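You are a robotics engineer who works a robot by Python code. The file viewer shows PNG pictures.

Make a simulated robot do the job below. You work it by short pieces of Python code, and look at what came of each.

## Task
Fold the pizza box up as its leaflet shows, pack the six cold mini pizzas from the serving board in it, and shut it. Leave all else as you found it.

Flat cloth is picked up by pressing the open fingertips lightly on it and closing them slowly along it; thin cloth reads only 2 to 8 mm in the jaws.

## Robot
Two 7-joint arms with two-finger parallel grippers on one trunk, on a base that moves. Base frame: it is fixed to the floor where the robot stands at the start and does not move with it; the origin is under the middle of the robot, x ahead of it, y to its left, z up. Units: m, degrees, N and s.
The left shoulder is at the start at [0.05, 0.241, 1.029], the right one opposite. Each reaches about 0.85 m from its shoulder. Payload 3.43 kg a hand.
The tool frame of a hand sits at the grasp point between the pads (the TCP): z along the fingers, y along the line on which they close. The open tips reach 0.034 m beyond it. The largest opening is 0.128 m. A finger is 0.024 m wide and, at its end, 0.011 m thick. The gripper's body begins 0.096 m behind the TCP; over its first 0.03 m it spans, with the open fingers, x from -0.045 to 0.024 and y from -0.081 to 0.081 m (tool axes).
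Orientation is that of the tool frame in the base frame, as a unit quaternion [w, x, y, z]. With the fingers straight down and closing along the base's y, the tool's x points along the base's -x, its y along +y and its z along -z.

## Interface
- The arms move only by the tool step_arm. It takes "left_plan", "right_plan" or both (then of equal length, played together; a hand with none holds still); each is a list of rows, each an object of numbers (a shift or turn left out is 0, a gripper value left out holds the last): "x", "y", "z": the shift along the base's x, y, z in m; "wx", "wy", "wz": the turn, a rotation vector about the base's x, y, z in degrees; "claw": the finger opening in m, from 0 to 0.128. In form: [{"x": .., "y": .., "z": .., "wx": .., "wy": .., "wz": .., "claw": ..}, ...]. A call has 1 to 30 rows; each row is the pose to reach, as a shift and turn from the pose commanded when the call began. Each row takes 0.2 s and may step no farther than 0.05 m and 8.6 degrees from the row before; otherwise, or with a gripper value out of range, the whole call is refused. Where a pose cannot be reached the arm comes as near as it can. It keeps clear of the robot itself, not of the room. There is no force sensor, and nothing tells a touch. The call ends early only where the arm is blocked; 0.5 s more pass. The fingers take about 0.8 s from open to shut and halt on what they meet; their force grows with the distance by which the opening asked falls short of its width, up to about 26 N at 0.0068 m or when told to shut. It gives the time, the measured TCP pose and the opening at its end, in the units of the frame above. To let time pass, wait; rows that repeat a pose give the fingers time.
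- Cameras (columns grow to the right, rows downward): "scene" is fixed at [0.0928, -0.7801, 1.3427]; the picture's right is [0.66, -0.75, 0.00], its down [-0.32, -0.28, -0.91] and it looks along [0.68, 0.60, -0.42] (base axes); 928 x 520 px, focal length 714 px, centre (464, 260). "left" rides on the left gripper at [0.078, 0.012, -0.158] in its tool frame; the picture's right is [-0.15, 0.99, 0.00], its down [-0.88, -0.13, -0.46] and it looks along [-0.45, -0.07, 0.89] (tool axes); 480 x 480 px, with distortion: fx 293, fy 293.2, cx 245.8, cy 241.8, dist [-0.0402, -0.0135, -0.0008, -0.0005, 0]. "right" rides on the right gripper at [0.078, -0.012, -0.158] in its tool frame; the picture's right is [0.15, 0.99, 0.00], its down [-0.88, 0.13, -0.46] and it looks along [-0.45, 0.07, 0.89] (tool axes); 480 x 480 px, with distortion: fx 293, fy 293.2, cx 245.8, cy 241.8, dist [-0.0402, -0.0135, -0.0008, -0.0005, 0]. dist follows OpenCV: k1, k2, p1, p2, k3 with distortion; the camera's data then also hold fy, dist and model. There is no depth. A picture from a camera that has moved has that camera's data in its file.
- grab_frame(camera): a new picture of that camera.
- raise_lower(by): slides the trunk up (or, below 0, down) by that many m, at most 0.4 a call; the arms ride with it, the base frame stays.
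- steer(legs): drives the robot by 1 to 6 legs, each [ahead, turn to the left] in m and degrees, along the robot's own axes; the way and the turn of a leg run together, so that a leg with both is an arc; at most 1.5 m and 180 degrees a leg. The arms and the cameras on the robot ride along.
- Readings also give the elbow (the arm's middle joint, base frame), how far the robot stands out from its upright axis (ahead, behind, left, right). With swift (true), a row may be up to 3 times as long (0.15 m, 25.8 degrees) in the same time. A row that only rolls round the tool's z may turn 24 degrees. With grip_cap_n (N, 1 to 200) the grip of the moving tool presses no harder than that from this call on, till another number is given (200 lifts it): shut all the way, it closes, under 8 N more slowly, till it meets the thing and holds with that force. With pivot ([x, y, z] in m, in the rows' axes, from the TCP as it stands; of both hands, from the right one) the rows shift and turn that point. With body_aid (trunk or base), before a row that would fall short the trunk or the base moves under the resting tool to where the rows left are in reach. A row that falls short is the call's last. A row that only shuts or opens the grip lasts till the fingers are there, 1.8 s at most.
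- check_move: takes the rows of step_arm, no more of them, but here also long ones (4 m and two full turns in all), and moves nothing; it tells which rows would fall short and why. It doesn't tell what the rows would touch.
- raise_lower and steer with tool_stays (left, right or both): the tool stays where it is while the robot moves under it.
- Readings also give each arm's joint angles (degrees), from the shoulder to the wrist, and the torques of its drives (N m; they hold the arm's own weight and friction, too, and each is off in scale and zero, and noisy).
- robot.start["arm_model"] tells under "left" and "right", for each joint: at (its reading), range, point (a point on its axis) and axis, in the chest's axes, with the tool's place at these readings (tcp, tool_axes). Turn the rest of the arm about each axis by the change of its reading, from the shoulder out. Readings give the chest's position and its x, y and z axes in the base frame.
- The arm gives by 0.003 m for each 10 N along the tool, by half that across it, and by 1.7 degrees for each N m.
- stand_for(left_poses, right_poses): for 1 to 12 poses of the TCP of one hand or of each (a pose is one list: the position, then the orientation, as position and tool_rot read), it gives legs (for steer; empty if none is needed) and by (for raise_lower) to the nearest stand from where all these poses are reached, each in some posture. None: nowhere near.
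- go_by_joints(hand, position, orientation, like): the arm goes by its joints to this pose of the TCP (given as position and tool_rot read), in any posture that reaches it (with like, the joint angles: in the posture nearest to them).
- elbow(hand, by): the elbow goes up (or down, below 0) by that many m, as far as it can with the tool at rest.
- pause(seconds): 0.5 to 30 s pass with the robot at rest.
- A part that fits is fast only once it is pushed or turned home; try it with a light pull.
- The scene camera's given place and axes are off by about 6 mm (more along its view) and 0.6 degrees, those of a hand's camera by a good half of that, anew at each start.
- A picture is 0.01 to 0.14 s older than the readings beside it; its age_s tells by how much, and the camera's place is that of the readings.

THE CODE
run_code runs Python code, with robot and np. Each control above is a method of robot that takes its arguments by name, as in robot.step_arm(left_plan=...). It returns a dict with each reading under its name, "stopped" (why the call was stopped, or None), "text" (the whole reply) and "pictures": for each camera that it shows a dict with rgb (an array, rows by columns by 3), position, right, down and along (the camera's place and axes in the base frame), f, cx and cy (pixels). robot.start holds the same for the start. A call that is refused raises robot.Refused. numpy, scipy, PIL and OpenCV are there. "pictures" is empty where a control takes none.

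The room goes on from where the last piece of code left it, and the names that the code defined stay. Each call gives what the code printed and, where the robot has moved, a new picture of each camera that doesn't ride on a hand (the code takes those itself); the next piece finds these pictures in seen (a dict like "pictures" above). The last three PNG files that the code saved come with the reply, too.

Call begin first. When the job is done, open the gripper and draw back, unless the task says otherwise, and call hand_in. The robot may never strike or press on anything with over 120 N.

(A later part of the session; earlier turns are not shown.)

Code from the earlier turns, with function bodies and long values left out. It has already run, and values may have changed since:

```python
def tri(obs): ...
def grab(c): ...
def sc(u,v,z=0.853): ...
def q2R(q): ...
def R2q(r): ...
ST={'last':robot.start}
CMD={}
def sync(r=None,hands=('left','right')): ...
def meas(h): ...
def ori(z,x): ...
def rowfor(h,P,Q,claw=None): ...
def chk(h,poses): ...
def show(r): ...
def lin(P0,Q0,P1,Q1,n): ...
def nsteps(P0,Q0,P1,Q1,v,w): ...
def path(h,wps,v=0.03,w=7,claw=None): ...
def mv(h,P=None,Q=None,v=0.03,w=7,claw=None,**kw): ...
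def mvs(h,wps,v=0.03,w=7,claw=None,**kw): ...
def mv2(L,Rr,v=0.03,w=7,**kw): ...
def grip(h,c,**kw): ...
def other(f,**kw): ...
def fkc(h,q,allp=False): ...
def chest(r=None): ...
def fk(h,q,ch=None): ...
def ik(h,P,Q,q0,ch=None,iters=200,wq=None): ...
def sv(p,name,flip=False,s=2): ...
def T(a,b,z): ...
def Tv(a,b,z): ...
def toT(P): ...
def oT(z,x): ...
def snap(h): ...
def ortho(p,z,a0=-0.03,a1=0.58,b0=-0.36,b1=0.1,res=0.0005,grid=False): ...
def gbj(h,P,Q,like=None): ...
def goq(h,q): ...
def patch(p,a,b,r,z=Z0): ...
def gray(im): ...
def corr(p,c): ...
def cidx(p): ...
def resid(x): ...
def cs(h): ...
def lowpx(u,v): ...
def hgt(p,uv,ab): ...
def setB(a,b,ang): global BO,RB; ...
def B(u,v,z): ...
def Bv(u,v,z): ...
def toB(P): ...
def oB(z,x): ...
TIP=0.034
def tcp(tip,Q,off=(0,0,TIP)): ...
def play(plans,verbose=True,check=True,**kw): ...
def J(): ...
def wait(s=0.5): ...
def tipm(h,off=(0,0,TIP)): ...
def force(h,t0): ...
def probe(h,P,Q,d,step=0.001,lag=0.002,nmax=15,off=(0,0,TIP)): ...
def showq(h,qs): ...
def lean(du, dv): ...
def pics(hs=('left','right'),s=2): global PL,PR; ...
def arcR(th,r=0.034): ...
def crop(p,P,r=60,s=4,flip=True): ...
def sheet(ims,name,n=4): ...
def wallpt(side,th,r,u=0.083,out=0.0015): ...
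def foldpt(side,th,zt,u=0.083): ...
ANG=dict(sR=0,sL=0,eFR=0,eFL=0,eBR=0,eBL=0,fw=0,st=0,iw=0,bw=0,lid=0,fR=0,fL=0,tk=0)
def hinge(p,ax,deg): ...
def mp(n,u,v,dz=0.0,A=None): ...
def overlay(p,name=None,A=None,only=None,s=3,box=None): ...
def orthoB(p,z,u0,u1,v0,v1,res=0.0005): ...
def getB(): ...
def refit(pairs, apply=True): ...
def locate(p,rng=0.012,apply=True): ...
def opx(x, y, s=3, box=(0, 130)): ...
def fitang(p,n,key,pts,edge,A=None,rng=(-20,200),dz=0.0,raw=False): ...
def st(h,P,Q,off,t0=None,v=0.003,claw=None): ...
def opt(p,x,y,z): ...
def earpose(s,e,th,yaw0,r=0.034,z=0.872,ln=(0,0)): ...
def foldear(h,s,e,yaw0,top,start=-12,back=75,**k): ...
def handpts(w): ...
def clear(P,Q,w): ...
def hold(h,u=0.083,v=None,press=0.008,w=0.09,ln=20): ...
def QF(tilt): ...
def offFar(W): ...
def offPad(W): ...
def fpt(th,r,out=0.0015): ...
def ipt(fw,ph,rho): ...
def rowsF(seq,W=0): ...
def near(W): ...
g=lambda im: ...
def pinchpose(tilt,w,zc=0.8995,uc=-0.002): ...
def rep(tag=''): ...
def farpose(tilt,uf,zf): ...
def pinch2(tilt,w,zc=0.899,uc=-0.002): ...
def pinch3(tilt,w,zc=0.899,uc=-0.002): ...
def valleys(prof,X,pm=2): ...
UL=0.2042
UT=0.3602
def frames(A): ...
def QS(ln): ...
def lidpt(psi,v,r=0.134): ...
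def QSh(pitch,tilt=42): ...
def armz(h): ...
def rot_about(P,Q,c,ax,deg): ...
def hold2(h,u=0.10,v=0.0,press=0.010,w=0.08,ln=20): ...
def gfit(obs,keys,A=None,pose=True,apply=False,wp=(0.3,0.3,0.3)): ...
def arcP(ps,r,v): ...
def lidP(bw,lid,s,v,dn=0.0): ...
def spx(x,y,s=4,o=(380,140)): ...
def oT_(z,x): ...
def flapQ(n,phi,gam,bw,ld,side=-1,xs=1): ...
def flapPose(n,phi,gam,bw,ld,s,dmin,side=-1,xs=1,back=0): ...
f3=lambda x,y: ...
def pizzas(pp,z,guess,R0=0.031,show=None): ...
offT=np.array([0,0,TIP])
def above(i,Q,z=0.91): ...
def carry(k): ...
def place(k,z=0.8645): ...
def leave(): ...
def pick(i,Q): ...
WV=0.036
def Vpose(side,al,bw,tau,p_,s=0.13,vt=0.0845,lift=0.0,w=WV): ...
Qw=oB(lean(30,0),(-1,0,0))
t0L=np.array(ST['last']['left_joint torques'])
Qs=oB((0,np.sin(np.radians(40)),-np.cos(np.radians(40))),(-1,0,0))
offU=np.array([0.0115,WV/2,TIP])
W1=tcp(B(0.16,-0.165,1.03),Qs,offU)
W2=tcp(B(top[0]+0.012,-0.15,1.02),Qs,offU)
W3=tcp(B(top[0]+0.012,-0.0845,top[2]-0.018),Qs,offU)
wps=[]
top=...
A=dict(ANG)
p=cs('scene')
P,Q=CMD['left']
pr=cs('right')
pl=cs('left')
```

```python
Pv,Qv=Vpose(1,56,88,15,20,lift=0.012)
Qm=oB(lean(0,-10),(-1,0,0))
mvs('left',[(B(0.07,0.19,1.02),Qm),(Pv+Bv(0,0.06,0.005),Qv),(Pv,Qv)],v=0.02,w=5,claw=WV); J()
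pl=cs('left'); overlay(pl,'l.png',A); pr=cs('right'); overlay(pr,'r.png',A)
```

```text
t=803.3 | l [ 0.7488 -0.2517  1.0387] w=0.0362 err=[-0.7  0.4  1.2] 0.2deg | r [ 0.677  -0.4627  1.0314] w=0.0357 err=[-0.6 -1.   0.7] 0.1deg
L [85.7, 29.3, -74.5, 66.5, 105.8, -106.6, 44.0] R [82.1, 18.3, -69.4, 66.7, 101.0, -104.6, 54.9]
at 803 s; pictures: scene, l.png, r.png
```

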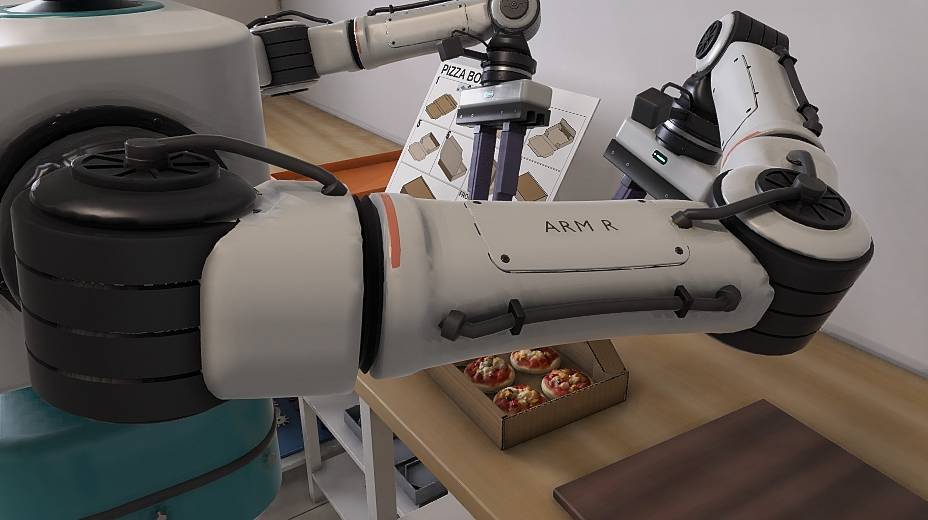

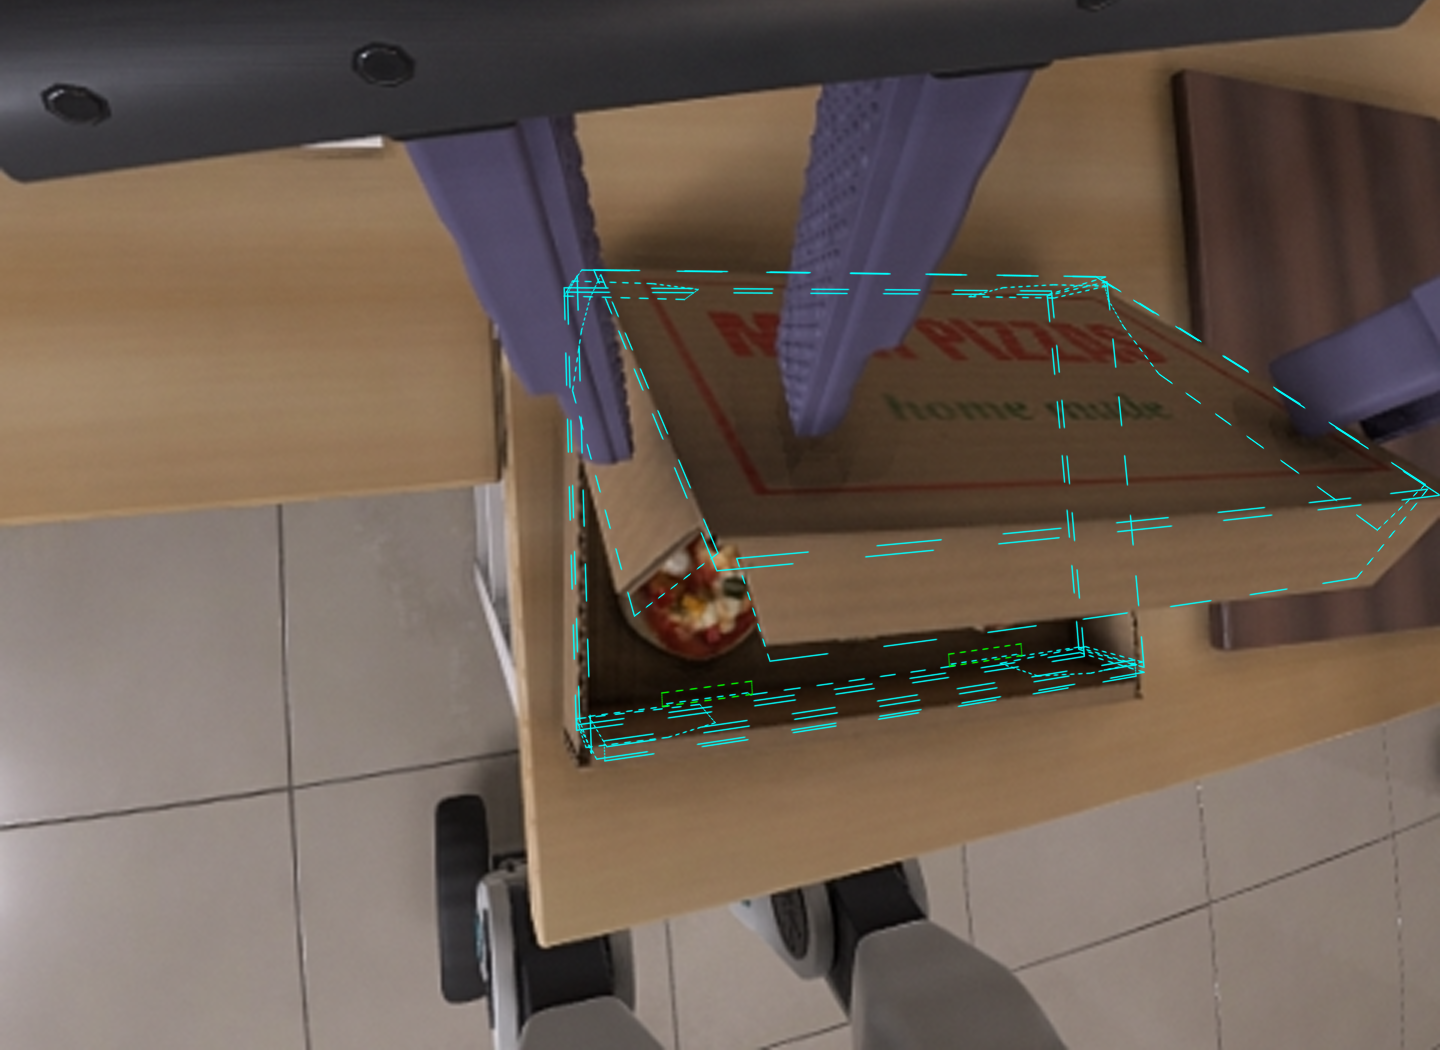

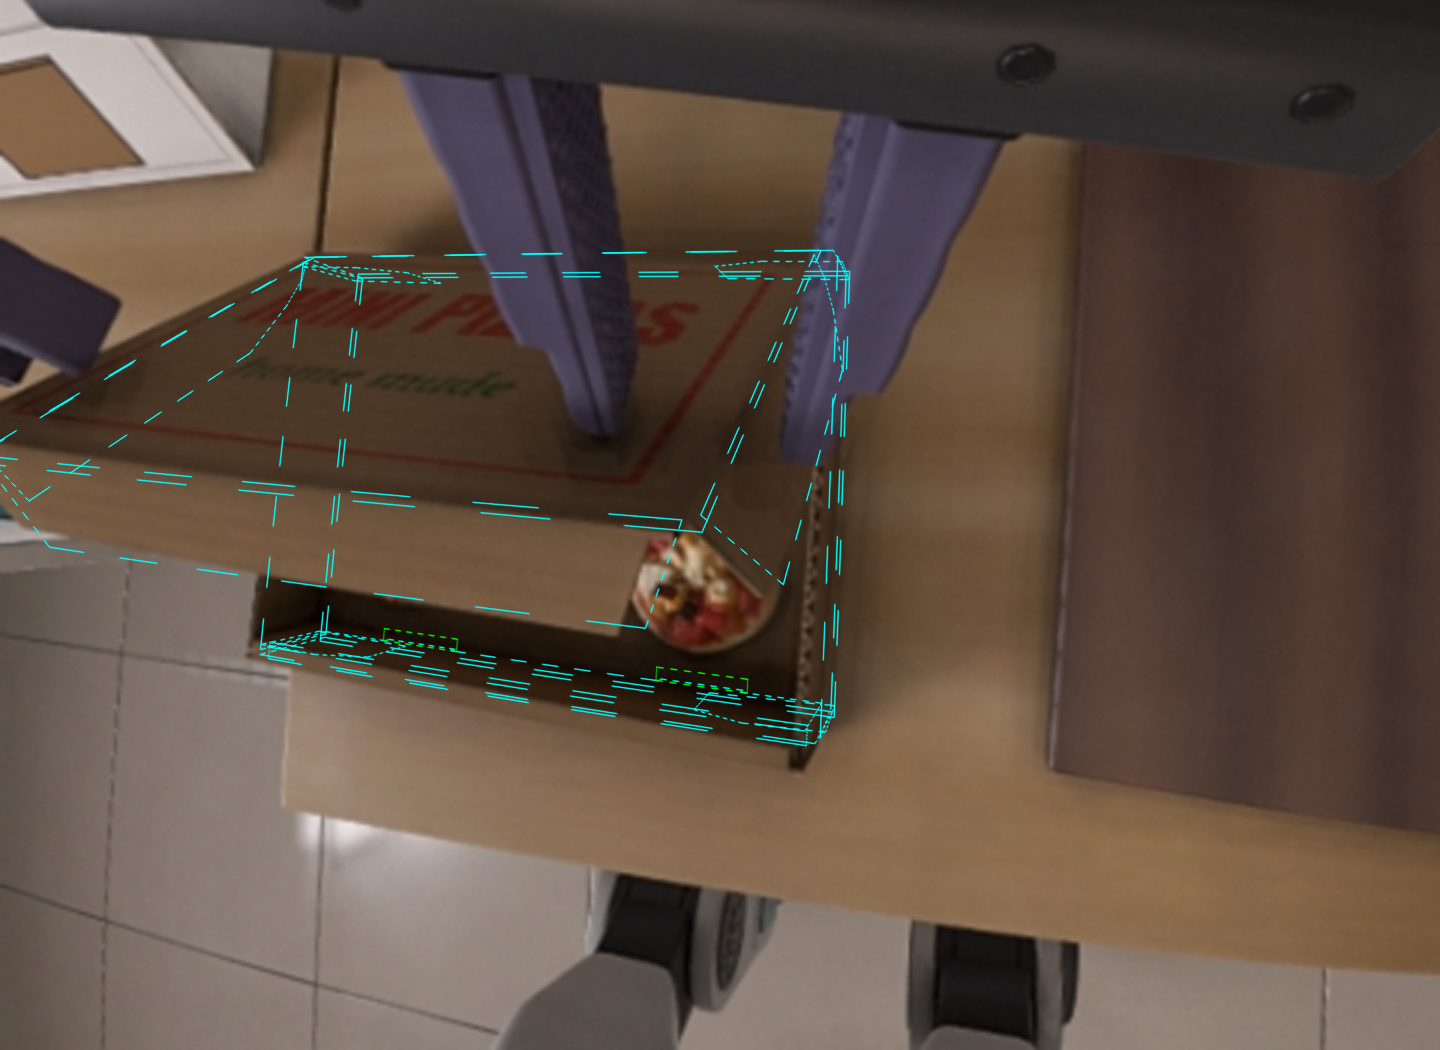

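```python
h=0.0015
A.update(fw=85)
obs=[(pl,'tk',(0.39,0.092),-h,(763,645)),(pl,'tk',(0.39,-0.092),-h,(1373,585)),(pl,'fL',(0.344,0.1385),-h,(618,595)),(pl,'fL',(0.356,0.1085),0,(700,528)),(pl,'fw',(-0.040,0.113),-h,(583,766)),(pl,'fw',(-0.040,-0.113),-h,(1140,697)),
(pr,'tk',(0.39,-0.092),-h,(617,634)),(pr,'fR',(0.344,-0.1385),-h,(774,597)),(pr,'fw',(-0.040,-0.113),-h,(797,770)),(pr,'fw',(-0.040,0.113),-h,(249,657)),(pr,'lid',(UL,0.1085),-h,(305,248))]
ANG.update(A); x=gfit(obs,['bw','lid'],A,apply=True)
pl=cs('left'); pr=cs('right'); overlay(pl,'l.png'); overlay(pr,'r.png')
print(toB(tipm('right',(0.0115,WV/2,TIP))),toB(lidP(ANG['bw'],ANG['lid'],0.13,-0.0845,-0.0015)))
```

```text
du,dv,yaw [ 1.3   5.07 -1.57] {'bw': np.float64(93.6), 'lid': np.float64(27.8)} res [1.8 0.6 1.5 1.1 1.  1.1 1.  1.9 0.5 0.8 2.6]
B [ 0.0741 -0.1255 -3.2451]
[ 0.0968 -0.0881  1.0089] [ 0.097  -0.0845  1.0112]
at 803 s; pictures: l.png, r.png
```

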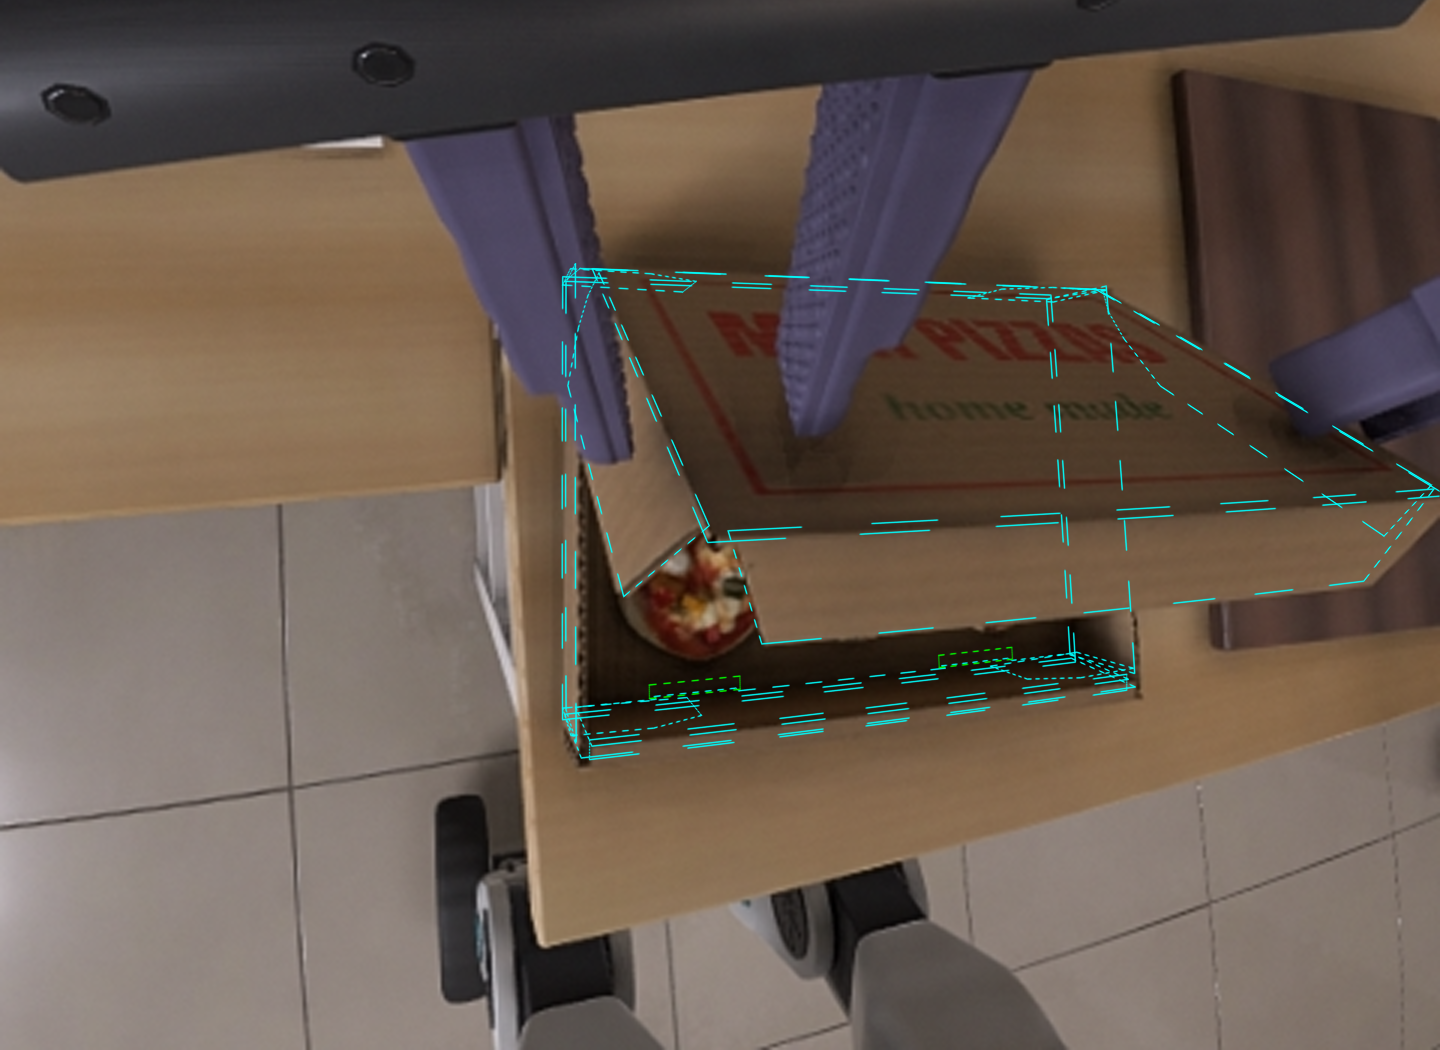

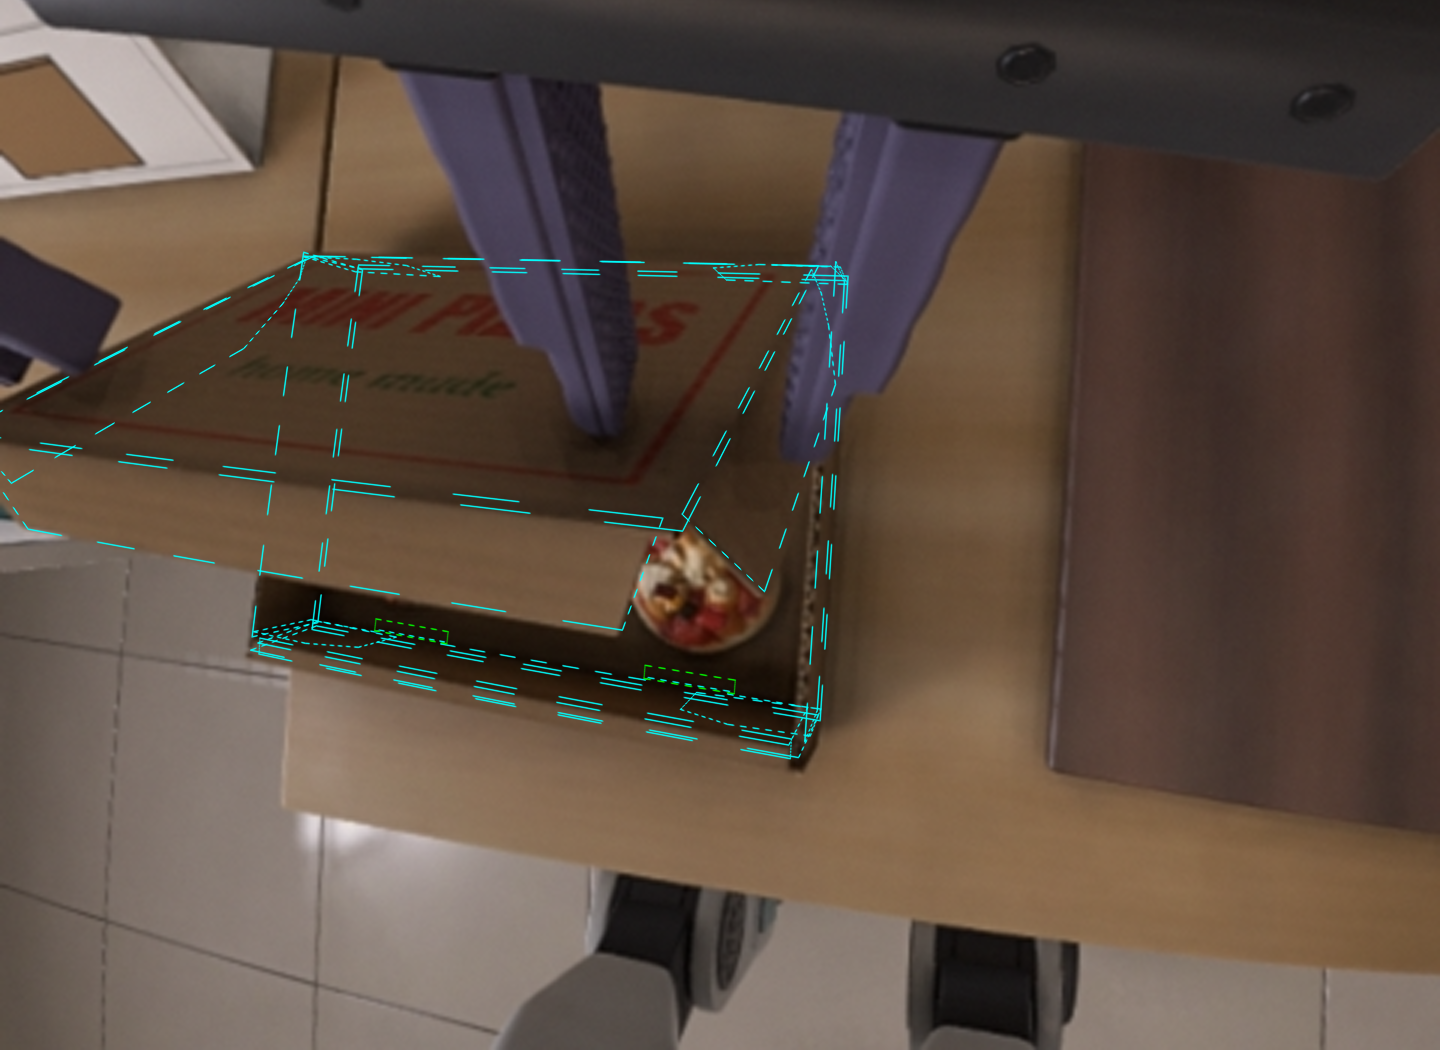

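```python
o=toT(B(-0.0035,-0.0005,0)); setB(o[0],o[1],getB()[2]); ANG.update(bw=88,lid=33.4)
def both(seq,n=2,**kw):
    pl_={'left':[],'right':[]}
    for a in seq:
        for h,side in (('left',1),('right',-1)):
            d=dict(a); vt=d.pop('vt'); vt=vt[0 if side>0 else 1] if isinstance(vt,tuple) else vt
            P,Q=Vpose(side,vt=vt,**d); P0,Q0=(pl_[h][-1][:2] if pl_[h] else CMD[h])
            pl_[h]+=[(x,y,None) for x,y in lin(P0,Q0,P,Q,n)]
    play(pl_,verbose=False,**kw); rep()
def rep():
    for h,side in (('left',1),('right',-1)):
        w=ST['last'][h+'_width']
        print(h,'upper',toB(tipm(h,(0.0115,-side*w/2,TIP))),'lower',toB(tipm(h,(0.0115,side*w/2,TIP))),'err',RB.inv().apply(meas(h)[0]-CMD[h][0]).round(4),w)
both([dict(al=58,bw=88,tau=15,p_=21,s=0.128,vt=(0.0855,0.0865))],n=4)
both([dict(al=57.5-i*0.5,bw=88,tau=15+5*(i+1),p_=22,s=0.128,vt=(0.0855-0.0006*i,0.0865-0.0008*i)) for i in range(6)],n=2)
A=dict(ANG); A.update(bw=88,lid=37,fL=87,fR=87)
pl=cs('left'); pr=cs('right'); overlay(pl,'l.png',A); overlay(pr,'r.png',A); p=cs('scene'); overlay(p,'s.png',A,s=4,box=(380,140,740,460))
```

```text
left upper [0.0989 0.0848 1.0104] lower [0.0954 0.1198 1.0015] err [-0.002  -0.0004  0.0014] 0.0363
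right upper [ 0.1008 -0.0881  1.0089] lower [ 0.0975 -0.1226  1.0002] err [ 0.     -0.0015 -0.    ] 0.0357
left upper [0.0931 0.0845 1.0075] lower [0.0835 0.1106 0.9837] err [-0.0019  0.0021  0.0022] 0.0366
right upper [ 0.0944 -0.0863  1.0066] lower [ 0.0848 -0.112   0.983 ] err [-0.0007 -0.0038  0.0013] 0.0363
at 807 s; pictures: scene, l.png, r.png, s.png
```

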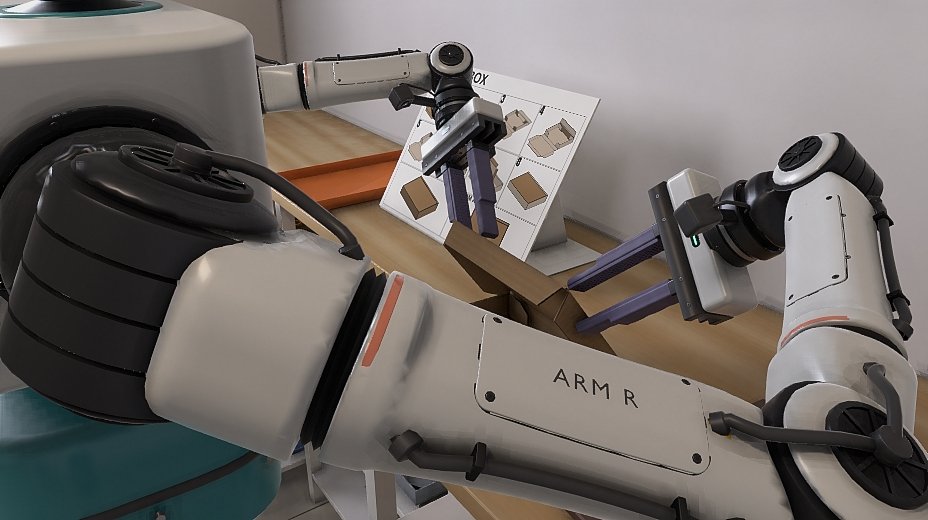

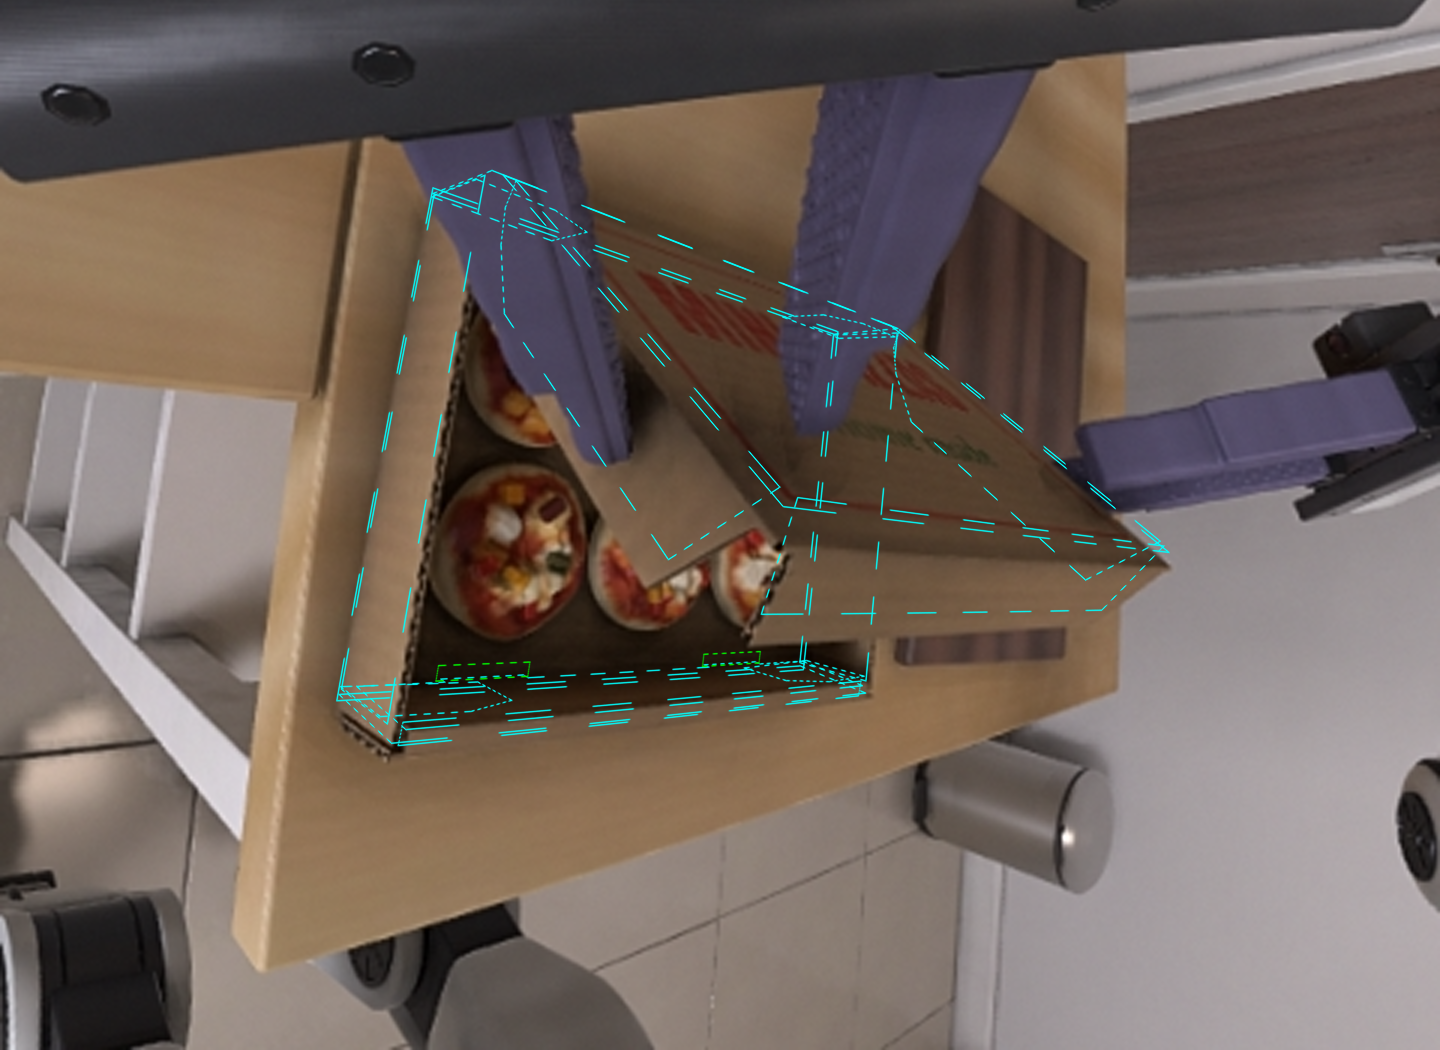

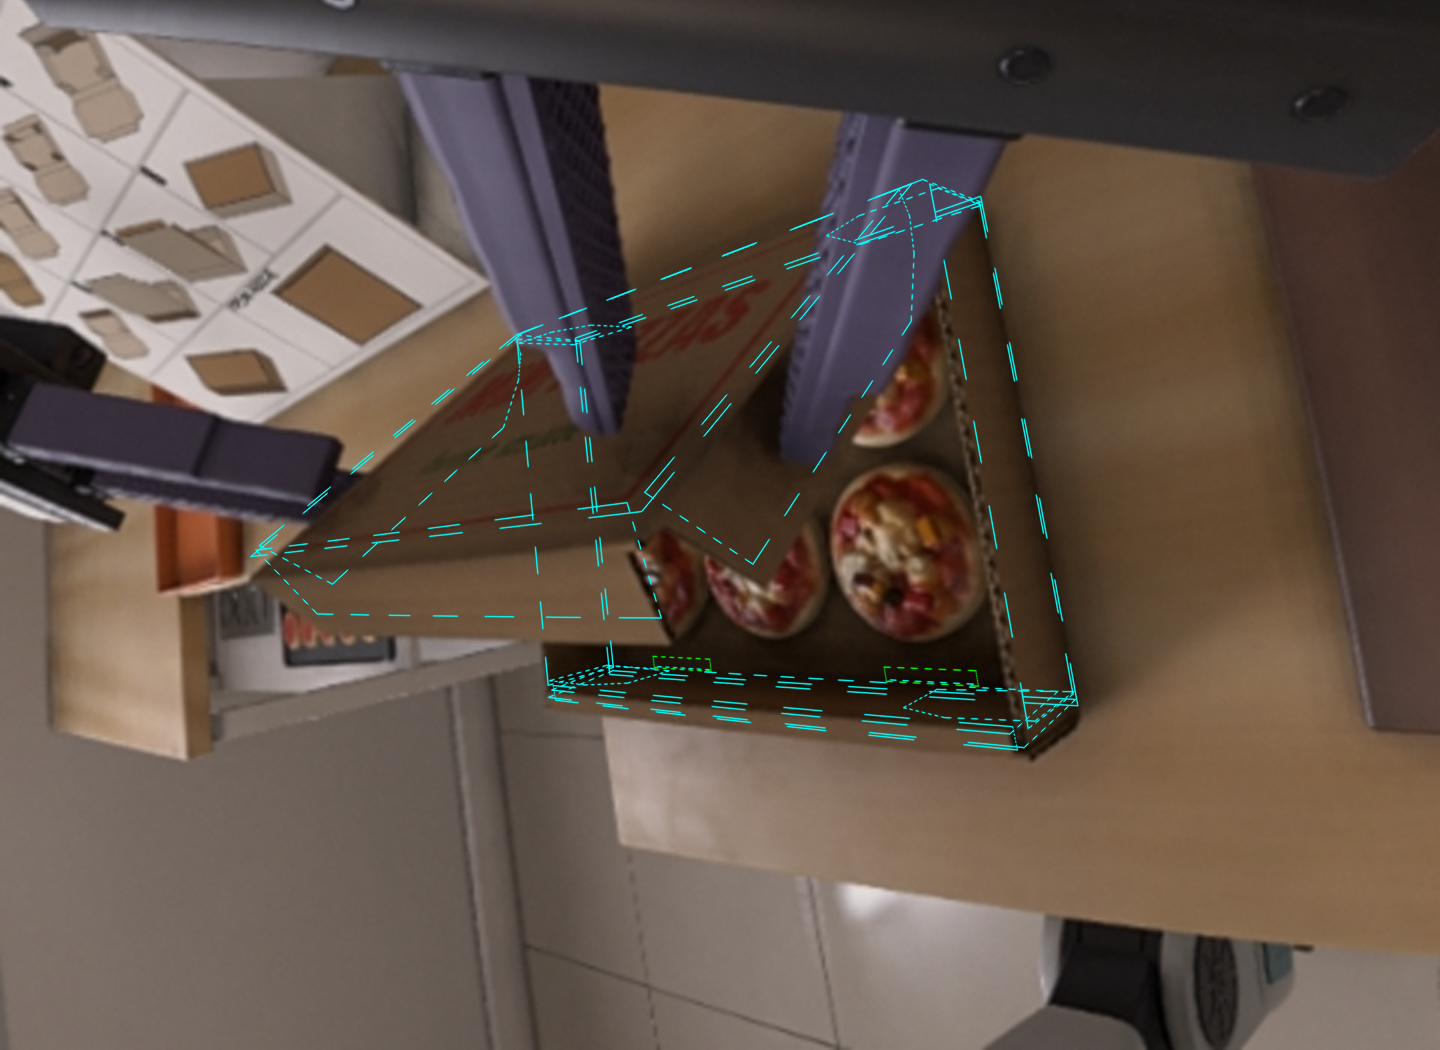

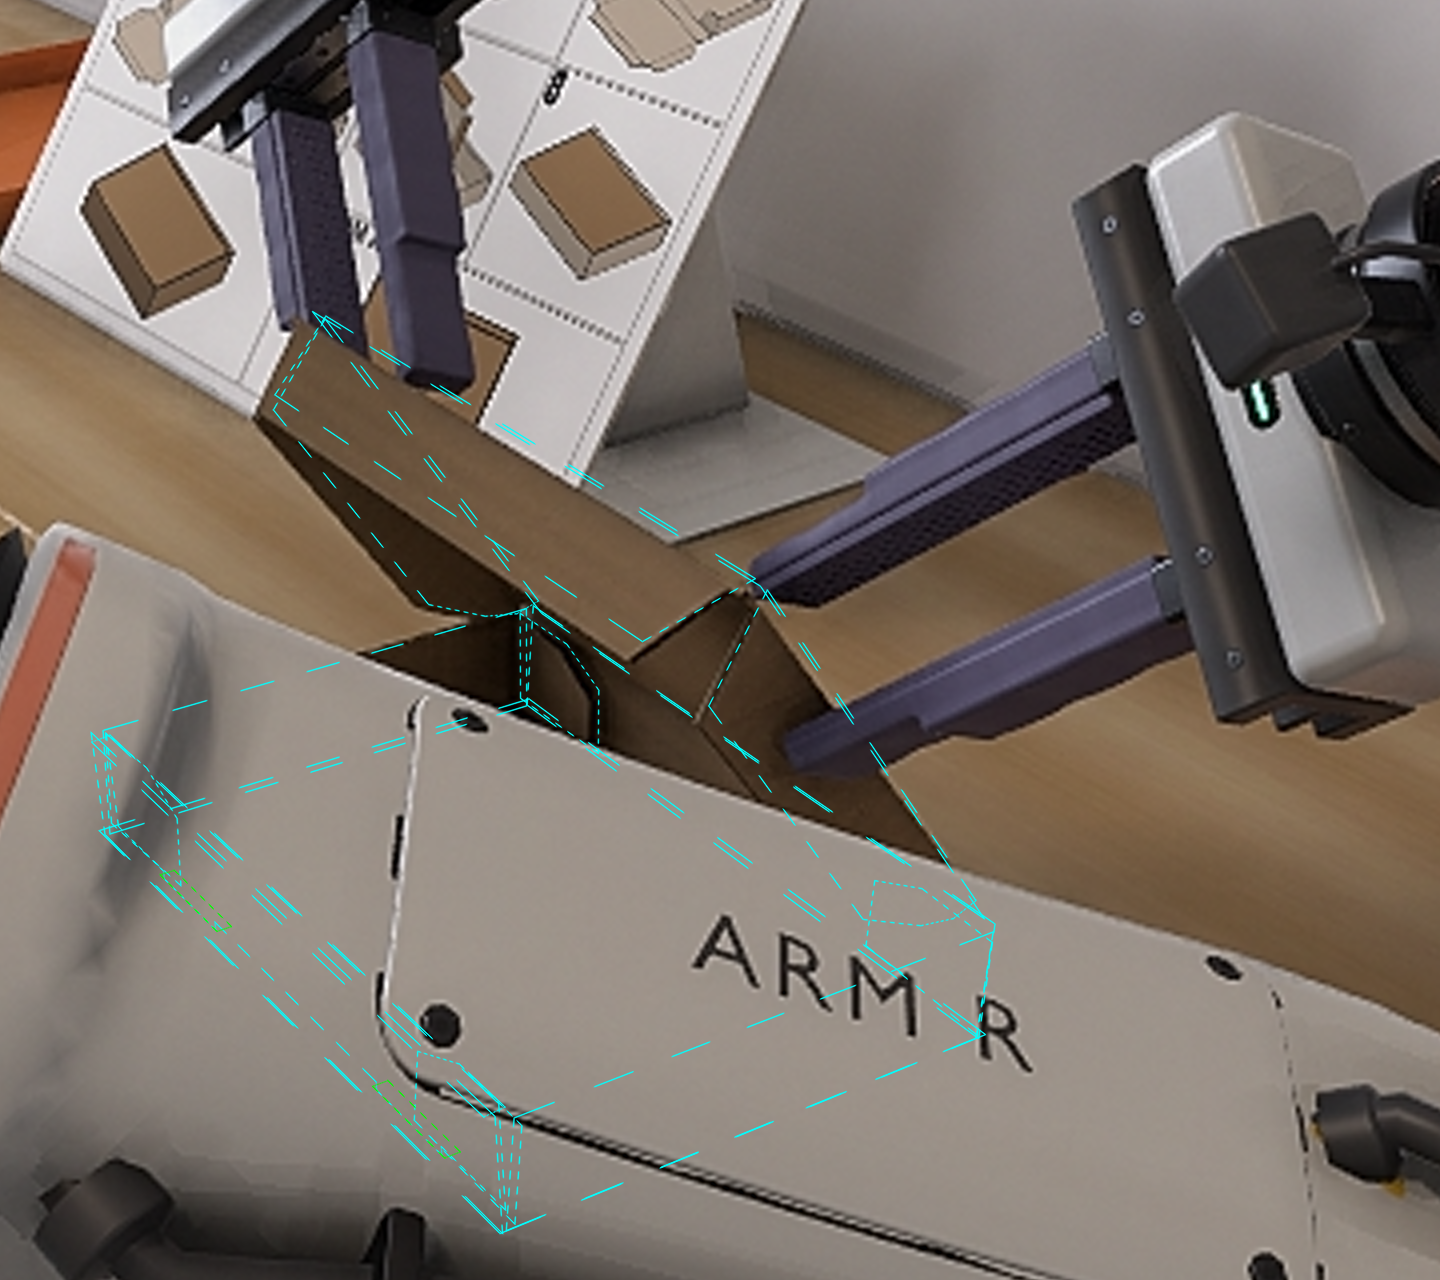

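```python
A.update(sL=89,sR=90)
obs=[(pl,'tk',(0.39,0.092),-h,(748,645)),(pl,'fL',(0.344,0.1385),-h,(646,587)),(pl,'lid',(UT,-0.1085),-h,(1170,567)),(pl,'fw',(-0.040,0.113),-h,(388,759)),(pl,'fw',(-0.040,-0.113),-h,(870,697)),
(pr,'tk',(0.39,-0.092),-h,(673,641)),(pr,'fR',(0.344,-0.1385),-h,(767,584)),(pr,'fw',(-0.040,-0.113),-h,(1031,760)),(pr,'fw',(-0.040,0.113),-h,(548,704)),
(p,'tk',(0.39,-0.092),-h,spx(630,661)),(p,'tk',(0.39,0.092),-h,spx(254,416)),(p,'fR',(0.344,-0.1385),0,spx(697,723)),(p,'fL',(0.243,0.1385),0,spx(417,606))]
x=gfit(obs,['bw','lid','fL','fR','tk'],A)
seq=[dict(al=55,bw=88,tau=45,p_=22,s=0.128,vt=(0.081,0.0805))]+[dict(al=al,bw=88,tau=45,p_=al-33,s=0.128,vt=(0.081,0.0805)) for al in (53,51,49,47,45,43,41)]
both(seq,n=2)
A.update(bw=88,lid=54,fL=91,fR=91)
pl=cs('left'); pr=cs('right'); overlay(pl,'l.png',A); overlay(pr,'r.png',A); p=cs('scene'); overlay(p,'s.png',A,s=4,box=(380,140,740,460))
```

```text
du,dv,yaw [ 0.24 -1.18  0.35] {'bw': np.float64(93.2), 'lid': np.float64(33.4), 'fL': np.float64(86.1), 'fR': np.float64(90.3), 'tk': np.float64(94.4)} res [0.5 0.2 2.1 1.8 0.8 1.2 1.2 1.2 0.9 1.1 1.8 1.1 1.1]
left upper [0.0702 0.0844 0.986 ] lower [0.0664 0.1108 0.9606] err [-0.0018  0.0037  0.0016] 0.0368
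right upper [ 0.0716 -0.0839  0.9855] lower [ 0.068  -0.11    0.9603] err [-0.0002 -0.0035  0.0011] 0.0364
at 811 s; pictures: scene, l.png, r.png, s.png
```

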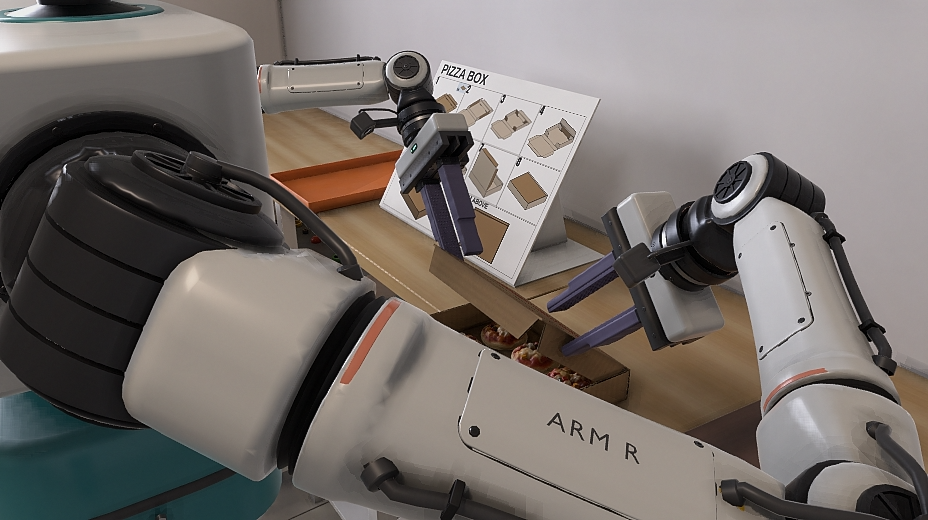

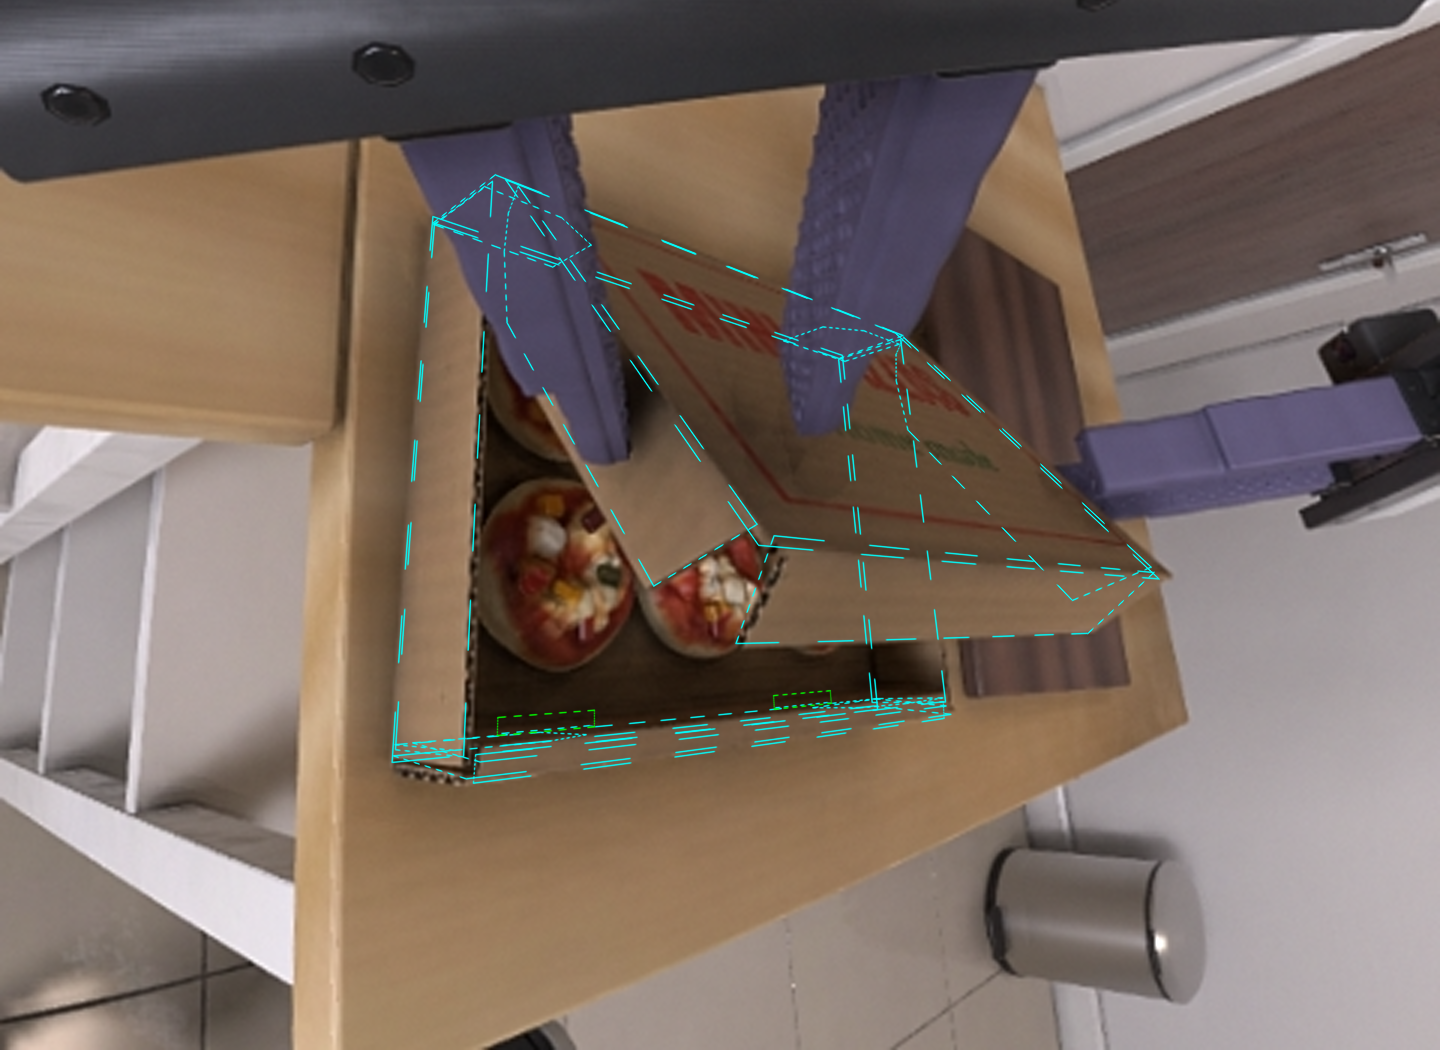

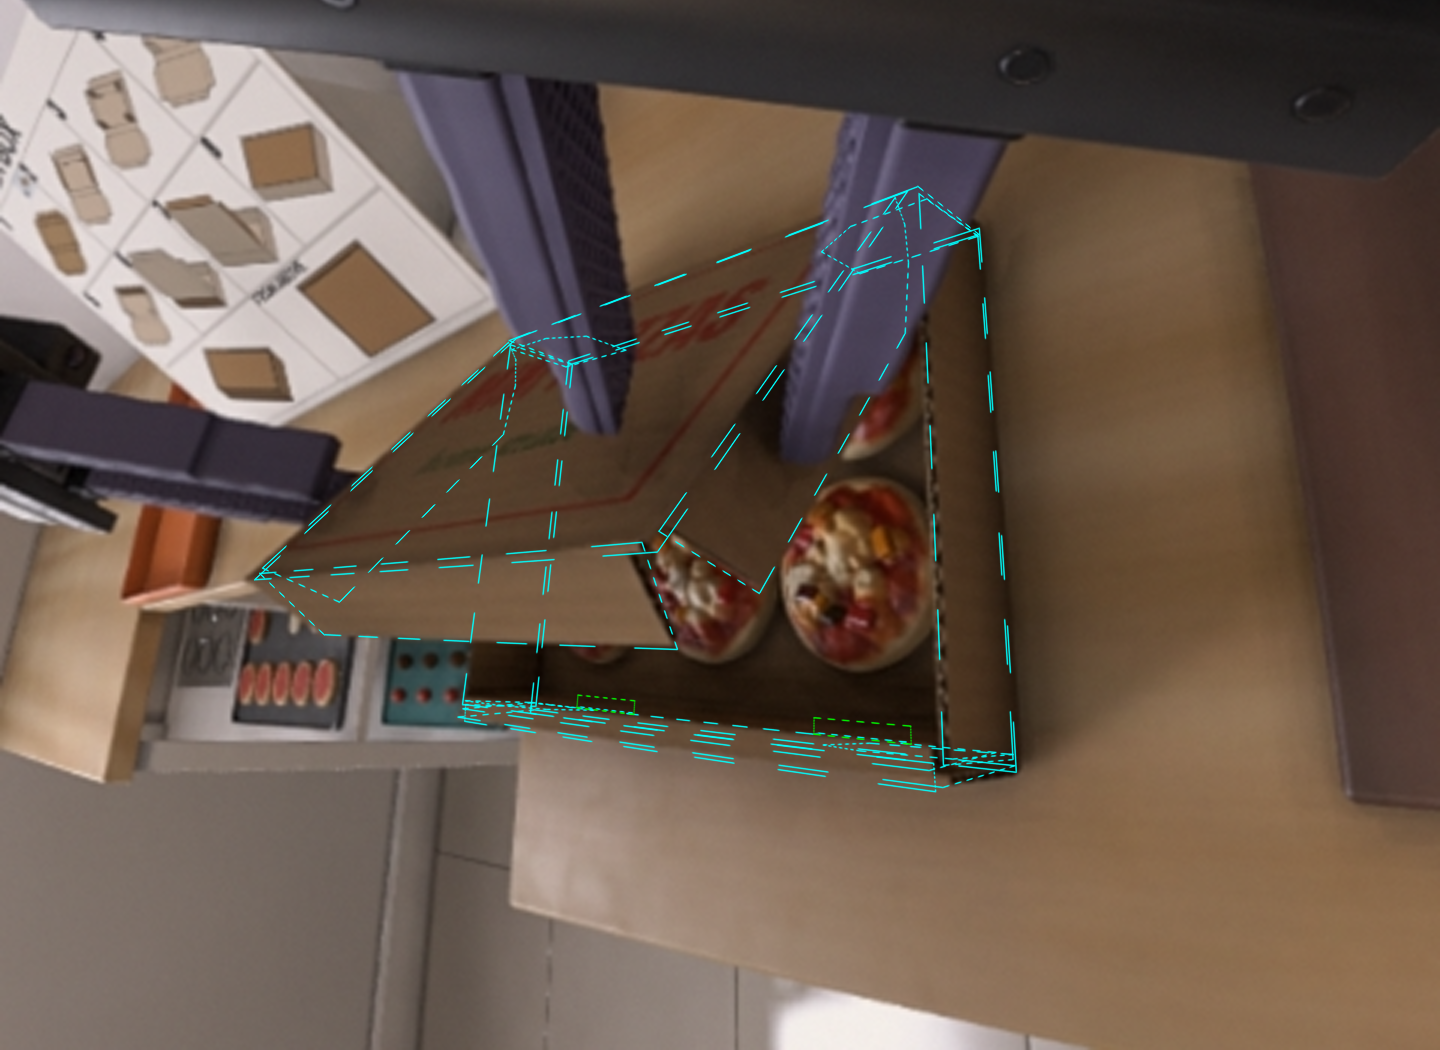

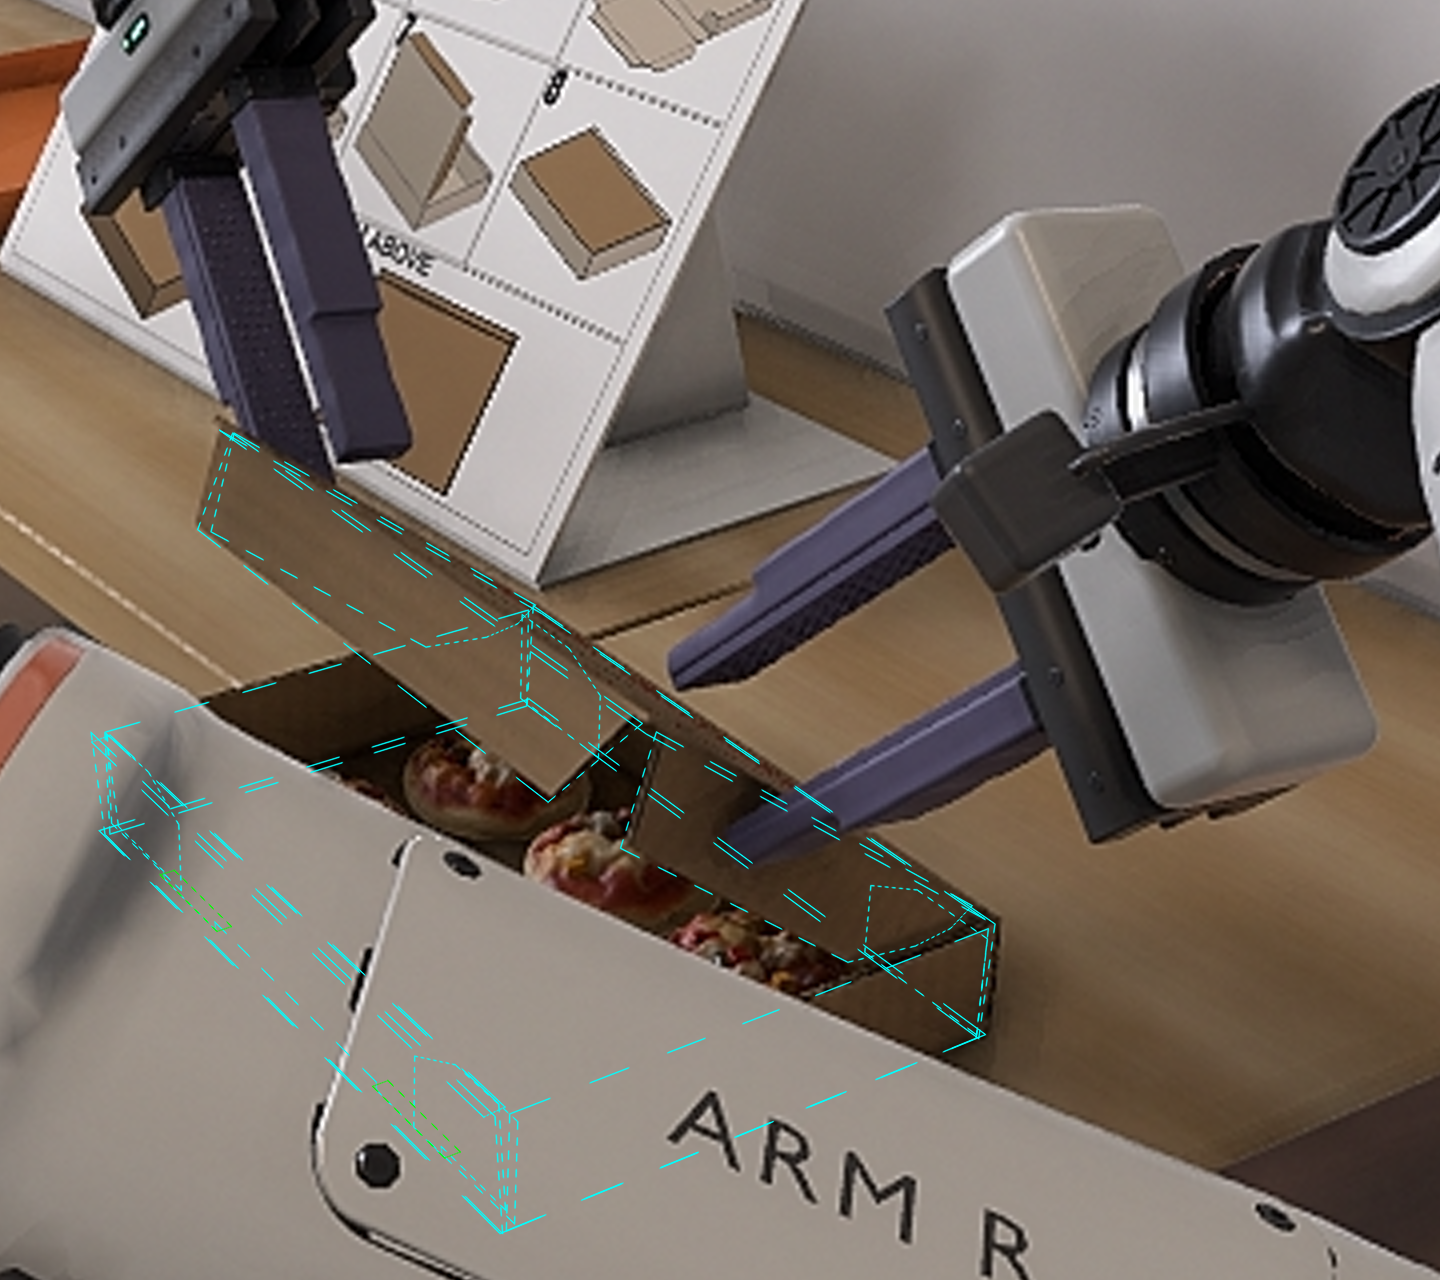

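```python
seq=[dict(al=al,bw=88,tau=45,p_=max(al-33,-10),s=0.128,vt=(0.081,0.0805)) for al in (39,37,35,33,31,29,27,25,23,21,19)]
both(seq,n=2)
A.update(bw=88,lid=76,fL=91,fR=91)
pl=cs('left'); pr=cs('right'); overlay(pl,'l.png',A); overlay(pr,'r.png',A); p=cs('scene'); overlay(p,'s.png',A,s=4,box=(380,140,740,460))
```

```text
left upper [0.0465 0.0835 0.9424] lower [0.0509 0.1098 0.9171] err [-0.0007  0.0028 -0.0001] 0.0368
right upper [ 0.0478 -0.0848  0.9439] lower [ 0.0523 -0.1104  0.9191] err [ 0.001  -0.0041  0.0016] 0.0359
at 816 s; pictures: scene, l.png, r.png, s.png
```

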